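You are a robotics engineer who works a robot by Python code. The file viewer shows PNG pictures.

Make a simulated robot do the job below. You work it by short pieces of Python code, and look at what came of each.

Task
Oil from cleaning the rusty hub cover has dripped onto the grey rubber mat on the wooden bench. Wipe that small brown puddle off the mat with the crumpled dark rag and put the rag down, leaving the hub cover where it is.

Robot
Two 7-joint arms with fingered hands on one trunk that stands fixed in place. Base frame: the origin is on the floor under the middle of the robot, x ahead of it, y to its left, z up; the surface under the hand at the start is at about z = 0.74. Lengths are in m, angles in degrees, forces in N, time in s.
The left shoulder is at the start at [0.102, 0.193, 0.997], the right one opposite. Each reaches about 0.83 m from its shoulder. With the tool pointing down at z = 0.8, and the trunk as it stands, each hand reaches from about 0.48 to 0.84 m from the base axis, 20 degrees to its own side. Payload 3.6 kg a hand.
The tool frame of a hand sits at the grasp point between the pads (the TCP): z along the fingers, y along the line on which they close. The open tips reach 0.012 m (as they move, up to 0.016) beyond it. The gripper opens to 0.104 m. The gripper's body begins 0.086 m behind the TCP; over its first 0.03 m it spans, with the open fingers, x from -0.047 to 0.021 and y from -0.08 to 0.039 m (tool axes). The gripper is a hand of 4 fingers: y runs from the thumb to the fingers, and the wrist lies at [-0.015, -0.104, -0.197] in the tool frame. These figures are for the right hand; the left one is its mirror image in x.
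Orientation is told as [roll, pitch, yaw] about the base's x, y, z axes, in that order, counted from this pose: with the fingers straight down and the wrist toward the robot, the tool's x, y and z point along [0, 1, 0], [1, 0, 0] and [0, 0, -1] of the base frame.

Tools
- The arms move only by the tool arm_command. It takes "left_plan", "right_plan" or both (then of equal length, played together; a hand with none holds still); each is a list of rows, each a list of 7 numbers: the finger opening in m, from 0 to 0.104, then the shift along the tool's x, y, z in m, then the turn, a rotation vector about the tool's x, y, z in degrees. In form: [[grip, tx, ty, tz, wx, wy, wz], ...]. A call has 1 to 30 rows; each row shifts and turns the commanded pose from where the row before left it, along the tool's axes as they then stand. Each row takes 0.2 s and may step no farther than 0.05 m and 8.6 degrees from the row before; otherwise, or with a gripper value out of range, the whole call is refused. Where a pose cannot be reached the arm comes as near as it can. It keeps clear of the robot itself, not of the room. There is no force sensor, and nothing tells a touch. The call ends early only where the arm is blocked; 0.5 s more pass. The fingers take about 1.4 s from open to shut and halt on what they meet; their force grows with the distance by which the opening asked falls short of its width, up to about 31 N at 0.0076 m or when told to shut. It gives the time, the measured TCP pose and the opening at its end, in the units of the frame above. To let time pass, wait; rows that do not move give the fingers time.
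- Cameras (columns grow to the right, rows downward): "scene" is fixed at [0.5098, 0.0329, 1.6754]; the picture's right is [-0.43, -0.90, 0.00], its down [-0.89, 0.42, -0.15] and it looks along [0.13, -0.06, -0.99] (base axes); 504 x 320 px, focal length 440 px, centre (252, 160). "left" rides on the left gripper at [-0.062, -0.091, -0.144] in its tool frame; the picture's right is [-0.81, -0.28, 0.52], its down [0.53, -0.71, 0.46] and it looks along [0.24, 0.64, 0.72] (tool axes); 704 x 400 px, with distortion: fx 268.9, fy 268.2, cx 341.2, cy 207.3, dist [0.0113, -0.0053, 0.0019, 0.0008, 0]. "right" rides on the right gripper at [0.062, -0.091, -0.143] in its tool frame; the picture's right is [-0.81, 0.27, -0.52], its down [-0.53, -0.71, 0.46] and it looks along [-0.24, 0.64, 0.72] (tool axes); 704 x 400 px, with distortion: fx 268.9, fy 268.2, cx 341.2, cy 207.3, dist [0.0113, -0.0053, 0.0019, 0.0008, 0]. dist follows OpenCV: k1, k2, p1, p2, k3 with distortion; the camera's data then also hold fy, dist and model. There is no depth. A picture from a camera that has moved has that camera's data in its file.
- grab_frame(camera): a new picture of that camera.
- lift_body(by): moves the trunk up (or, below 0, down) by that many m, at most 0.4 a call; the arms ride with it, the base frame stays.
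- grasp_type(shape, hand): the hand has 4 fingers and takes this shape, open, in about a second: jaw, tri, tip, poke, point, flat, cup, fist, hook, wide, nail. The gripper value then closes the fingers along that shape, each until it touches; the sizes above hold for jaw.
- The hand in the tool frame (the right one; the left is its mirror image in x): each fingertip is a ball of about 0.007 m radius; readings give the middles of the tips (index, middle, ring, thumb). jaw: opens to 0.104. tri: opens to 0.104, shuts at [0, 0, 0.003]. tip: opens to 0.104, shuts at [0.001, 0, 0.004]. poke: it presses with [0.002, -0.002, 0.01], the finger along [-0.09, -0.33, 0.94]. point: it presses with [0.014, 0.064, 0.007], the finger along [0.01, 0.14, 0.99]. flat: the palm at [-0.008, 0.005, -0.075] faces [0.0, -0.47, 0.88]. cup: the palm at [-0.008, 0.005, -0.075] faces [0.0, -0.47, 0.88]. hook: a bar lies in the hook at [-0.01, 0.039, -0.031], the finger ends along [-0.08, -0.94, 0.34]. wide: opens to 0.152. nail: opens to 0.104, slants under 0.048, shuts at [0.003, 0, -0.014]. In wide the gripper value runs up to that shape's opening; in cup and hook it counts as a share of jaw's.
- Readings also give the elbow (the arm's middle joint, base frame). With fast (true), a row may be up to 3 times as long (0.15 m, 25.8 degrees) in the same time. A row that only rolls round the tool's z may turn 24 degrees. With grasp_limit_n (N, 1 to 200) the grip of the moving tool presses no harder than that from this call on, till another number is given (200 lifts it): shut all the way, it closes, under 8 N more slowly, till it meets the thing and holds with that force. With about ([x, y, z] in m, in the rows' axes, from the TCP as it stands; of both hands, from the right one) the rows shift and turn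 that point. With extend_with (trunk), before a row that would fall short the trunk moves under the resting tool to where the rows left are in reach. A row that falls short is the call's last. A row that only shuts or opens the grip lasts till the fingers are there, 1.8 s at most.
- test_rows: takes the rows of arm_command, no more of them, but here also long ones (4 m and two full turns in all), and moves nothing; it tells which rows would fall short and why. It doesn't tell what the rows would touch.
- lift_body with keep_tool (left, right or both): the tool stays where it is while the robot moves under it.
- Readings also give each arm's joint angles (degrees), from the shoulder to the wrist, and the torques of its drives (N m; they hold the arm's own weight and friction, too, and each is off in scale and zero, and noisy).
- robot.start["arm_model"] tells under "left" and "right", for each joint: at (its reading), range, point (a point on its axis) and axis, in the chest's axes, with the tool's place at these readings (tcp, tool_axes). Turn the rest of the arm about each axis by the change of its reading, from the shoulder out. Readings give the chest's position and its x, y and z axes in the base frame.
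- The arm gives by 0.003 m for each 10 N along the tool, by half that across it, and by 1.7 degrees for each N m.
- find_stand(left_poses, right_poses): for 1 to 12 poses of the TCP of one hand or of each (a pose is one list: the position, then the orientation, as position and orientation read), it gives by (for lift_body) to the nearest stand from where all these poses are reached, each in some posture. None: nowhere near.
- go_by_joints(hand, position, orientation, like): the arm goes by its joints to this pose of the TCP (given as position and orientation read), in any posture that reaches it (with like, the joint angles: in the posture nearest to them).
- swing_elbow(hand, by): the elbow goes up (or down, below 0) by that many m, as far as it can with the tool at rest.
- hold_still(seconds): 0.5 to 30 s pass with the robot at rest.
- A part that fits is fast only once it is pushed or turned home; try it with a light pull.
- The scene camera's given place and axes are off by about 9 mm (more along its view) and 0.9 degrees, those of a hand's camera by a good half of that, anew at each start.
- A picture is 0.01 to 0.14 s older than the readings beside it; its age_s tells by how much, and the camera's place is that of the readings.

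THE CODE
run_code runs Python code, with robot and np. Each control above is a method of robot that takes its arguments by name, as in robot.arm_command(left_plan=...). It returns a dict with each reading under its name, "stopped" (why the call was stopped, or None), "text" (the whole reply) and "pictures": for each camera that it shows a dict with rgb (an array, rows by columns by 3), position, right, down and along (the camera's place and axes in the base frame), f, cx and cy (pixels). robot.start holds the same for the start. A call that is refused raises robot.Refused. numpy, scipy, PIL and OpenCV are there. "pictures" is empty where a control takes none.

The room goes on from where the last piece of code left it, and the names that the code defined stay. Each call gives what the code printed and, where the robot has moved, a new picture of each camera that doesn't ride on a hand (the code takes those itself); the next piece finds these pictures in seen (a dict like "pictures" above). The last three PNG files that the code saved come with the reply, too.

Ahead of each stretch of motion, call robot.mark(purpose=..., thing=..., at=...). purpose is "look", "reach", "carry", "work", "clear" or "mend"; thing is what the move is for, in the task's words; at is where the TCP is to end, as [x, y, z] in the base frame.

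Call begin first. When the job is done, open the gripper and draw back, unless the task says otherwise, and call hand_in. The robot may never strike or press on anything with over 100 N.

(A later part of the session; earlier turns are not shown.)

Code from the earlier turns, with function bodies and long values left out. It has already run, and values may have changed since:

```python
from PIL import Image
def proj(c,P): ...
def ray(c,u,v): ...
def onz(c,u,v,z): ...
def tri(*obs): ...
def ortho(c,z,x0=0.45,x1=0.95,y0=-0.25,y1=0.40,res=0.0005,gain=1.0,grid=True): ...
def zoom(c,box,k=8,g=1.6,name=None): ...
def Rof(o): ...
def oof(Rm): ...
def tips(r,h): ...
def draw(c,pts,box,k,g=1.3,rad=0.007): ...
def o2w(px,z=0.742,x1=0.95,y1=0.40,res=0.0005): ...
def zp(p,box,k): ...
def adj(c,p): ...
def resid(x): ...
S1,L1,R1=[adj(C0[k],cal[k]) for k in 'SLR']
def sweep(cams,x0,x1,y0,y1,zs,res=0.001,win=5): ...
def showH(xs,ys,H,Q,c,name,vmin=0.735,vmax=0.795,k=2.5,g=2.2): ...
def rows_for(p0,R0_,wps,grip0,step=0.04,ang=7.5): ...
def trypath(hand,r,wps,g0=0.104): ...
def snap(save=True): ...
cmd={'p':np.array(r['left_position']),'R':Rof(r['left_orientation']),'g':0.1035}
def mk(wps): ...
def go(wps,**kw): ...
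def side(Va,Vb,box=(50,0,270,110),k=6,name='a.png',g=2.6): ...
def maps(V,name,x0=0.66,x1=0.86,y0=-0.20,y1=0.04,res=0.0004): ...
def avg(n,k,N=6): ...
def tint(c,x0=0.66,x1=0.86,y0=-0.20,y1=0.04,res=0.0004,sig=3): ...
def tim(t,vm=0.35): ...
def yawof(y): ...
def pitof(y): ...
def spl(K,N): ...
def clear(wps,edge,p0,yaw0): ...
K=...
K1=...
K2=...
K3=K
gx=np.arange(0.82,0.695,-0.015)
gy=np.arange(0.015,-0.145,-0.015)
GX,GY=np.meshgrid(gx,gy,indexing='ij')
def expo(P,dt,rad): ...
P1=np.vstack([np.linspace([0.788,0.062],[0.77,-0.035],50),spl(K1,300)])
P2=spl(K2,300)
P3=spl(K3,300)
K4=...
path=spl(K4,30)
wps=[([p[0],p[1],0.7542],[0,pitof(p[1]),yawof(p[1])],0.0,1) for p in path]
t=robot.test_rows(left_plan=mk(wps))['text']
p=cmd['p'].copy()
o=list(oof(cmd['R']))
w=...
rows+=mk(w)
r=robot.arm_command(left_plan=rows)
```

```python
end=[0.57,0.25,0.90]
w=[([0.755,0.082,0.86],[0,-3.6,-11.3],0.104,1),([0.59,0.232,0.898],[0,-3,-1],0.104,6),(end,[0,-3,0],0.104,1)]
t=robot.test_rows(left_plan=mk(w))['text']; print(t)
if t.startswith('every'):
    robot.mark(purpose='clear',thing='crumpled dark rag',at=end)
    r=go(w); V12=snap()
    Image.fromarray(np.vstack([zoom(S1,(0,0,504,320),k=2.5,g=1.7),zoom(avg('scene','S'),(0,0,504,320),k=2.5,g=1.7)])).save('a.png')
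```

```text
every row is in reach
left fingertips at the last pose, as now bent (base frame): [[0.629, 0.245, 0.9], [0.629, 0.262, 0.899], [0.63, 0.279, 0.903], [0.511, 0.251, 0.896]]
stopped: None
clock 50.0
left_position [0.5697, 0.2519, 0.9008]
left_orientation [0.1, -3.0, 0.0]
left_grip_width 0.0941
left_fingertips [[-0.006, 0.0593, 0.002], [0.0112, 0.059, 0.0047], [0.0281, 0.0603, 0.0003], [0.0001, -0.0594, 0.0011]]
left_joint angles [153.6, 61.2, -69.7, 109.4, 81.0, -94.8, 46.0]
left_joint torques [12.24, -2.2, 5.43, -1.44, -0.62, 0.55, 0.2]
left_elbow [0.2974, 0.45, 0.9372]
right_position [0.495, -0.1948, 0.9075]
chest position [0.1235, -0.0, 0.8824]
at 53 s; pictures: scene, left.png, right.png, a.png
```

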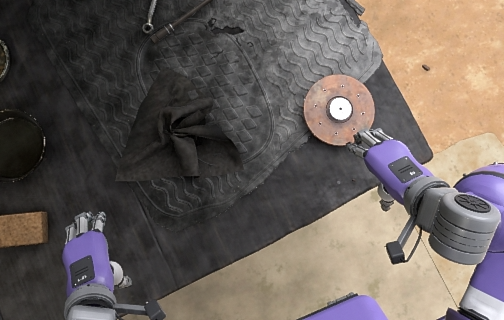

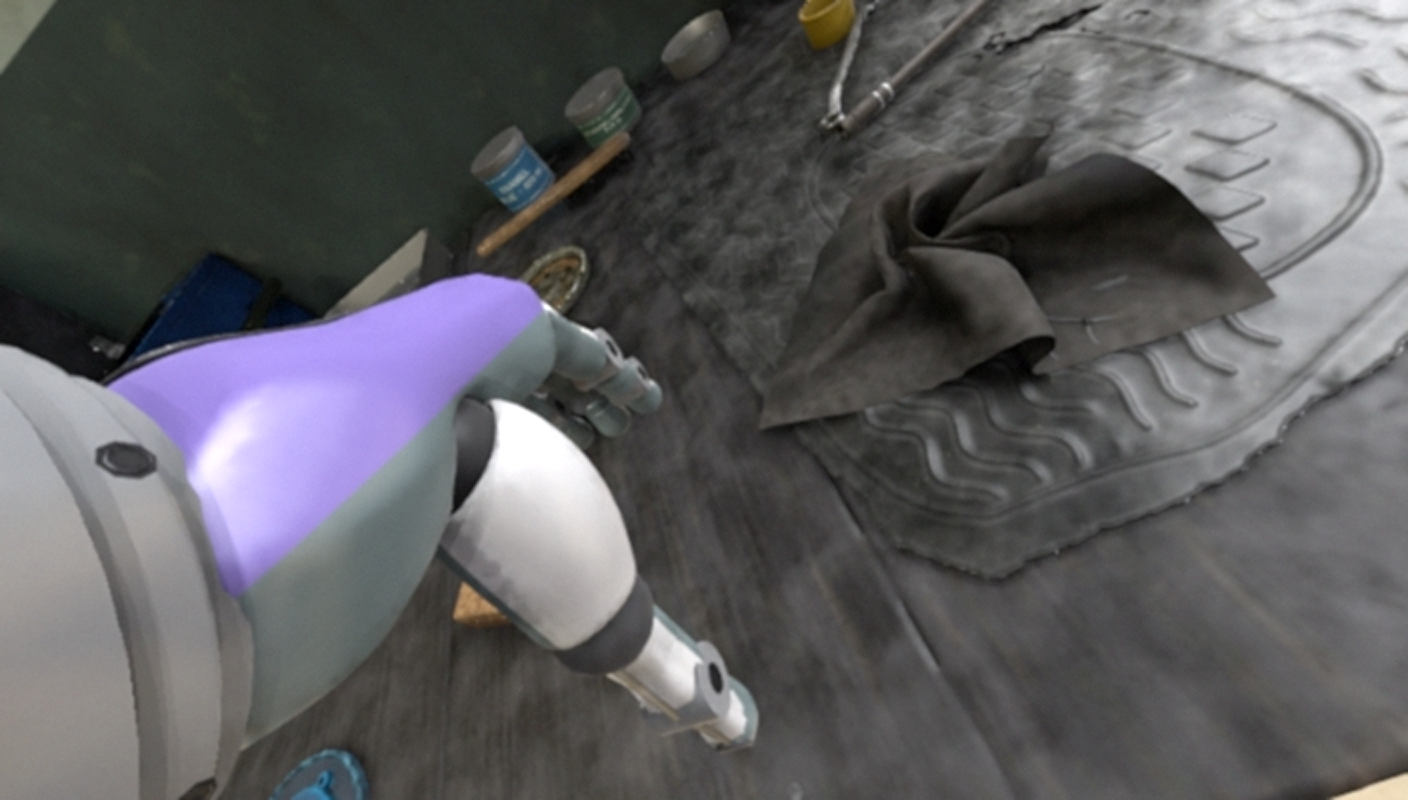

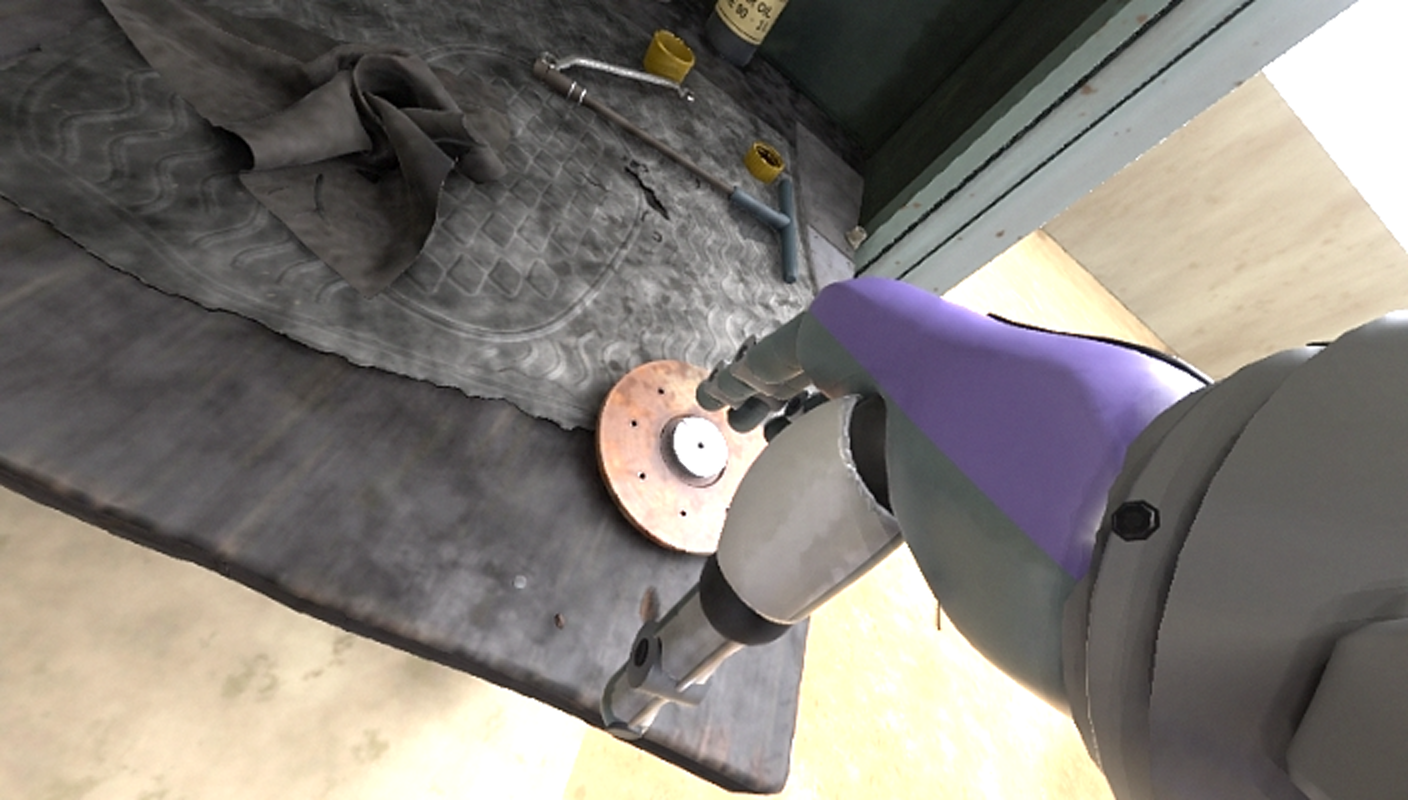

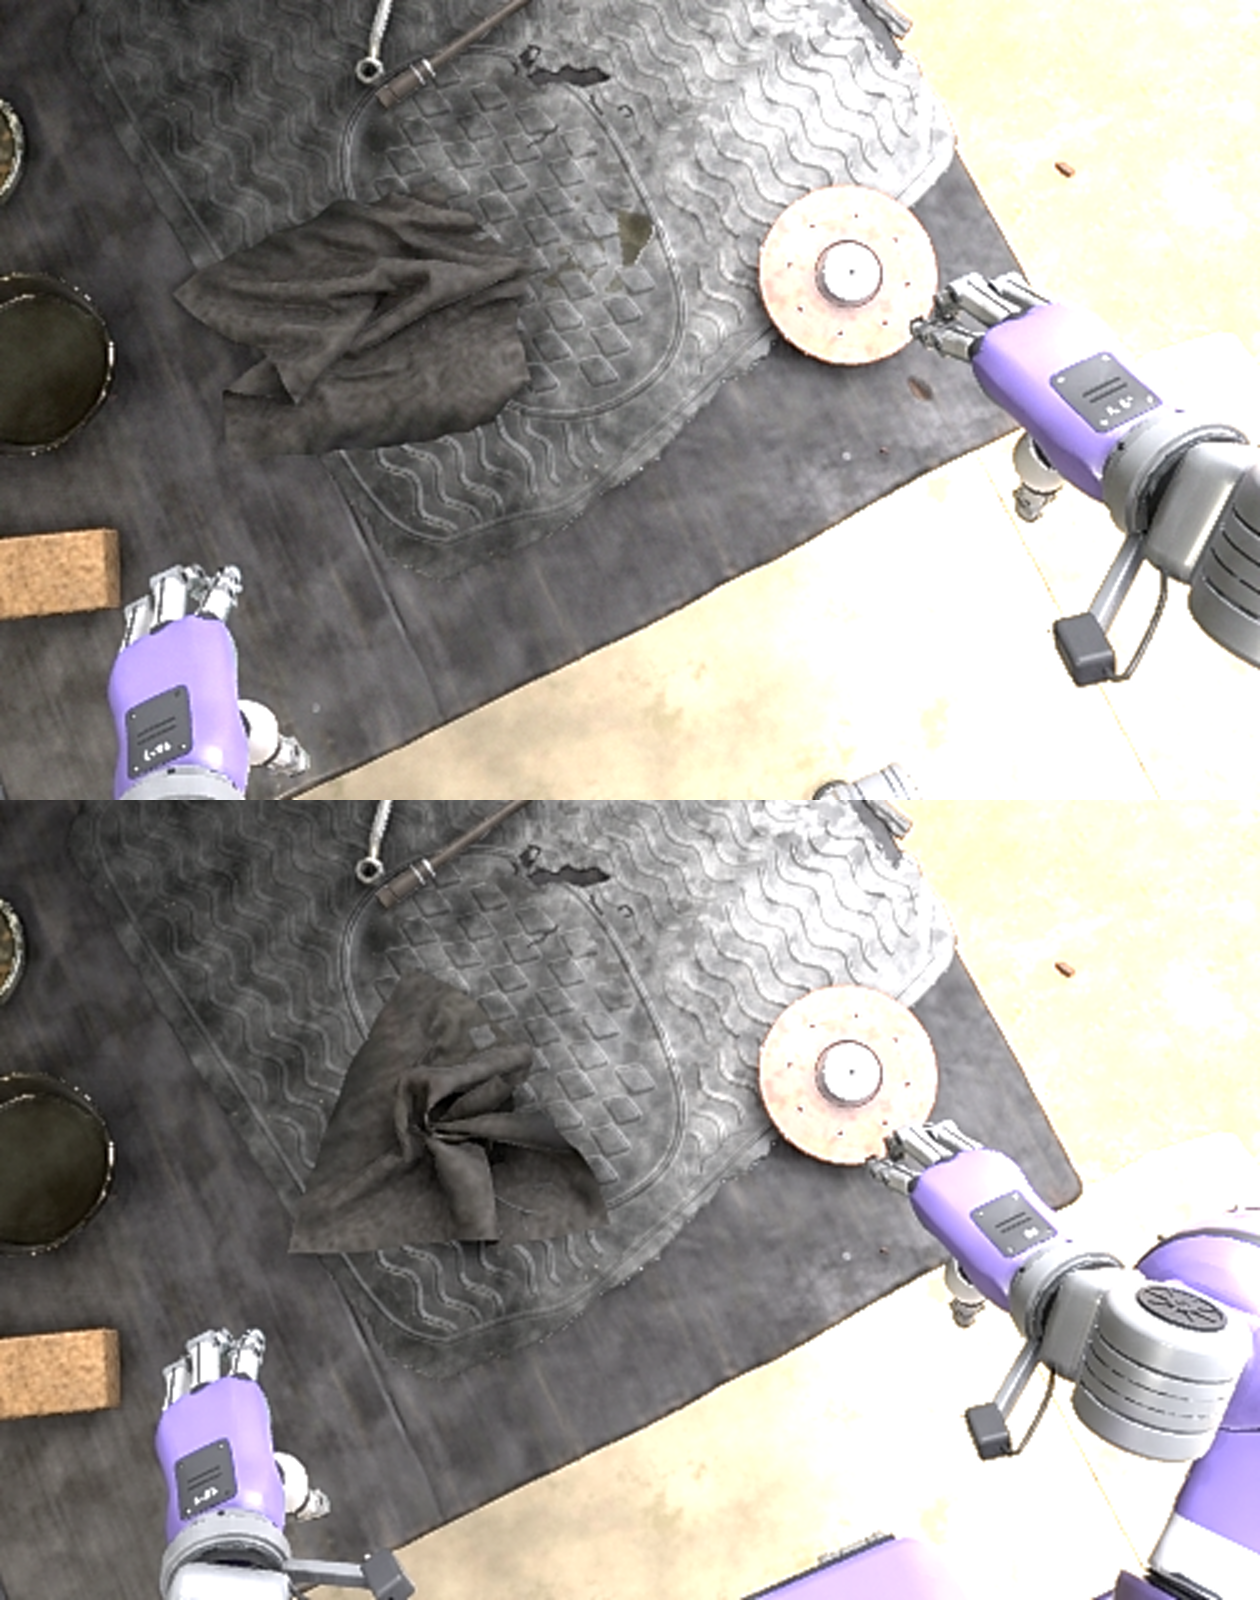

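Request:
hand_in()

```text
Handed in.
```

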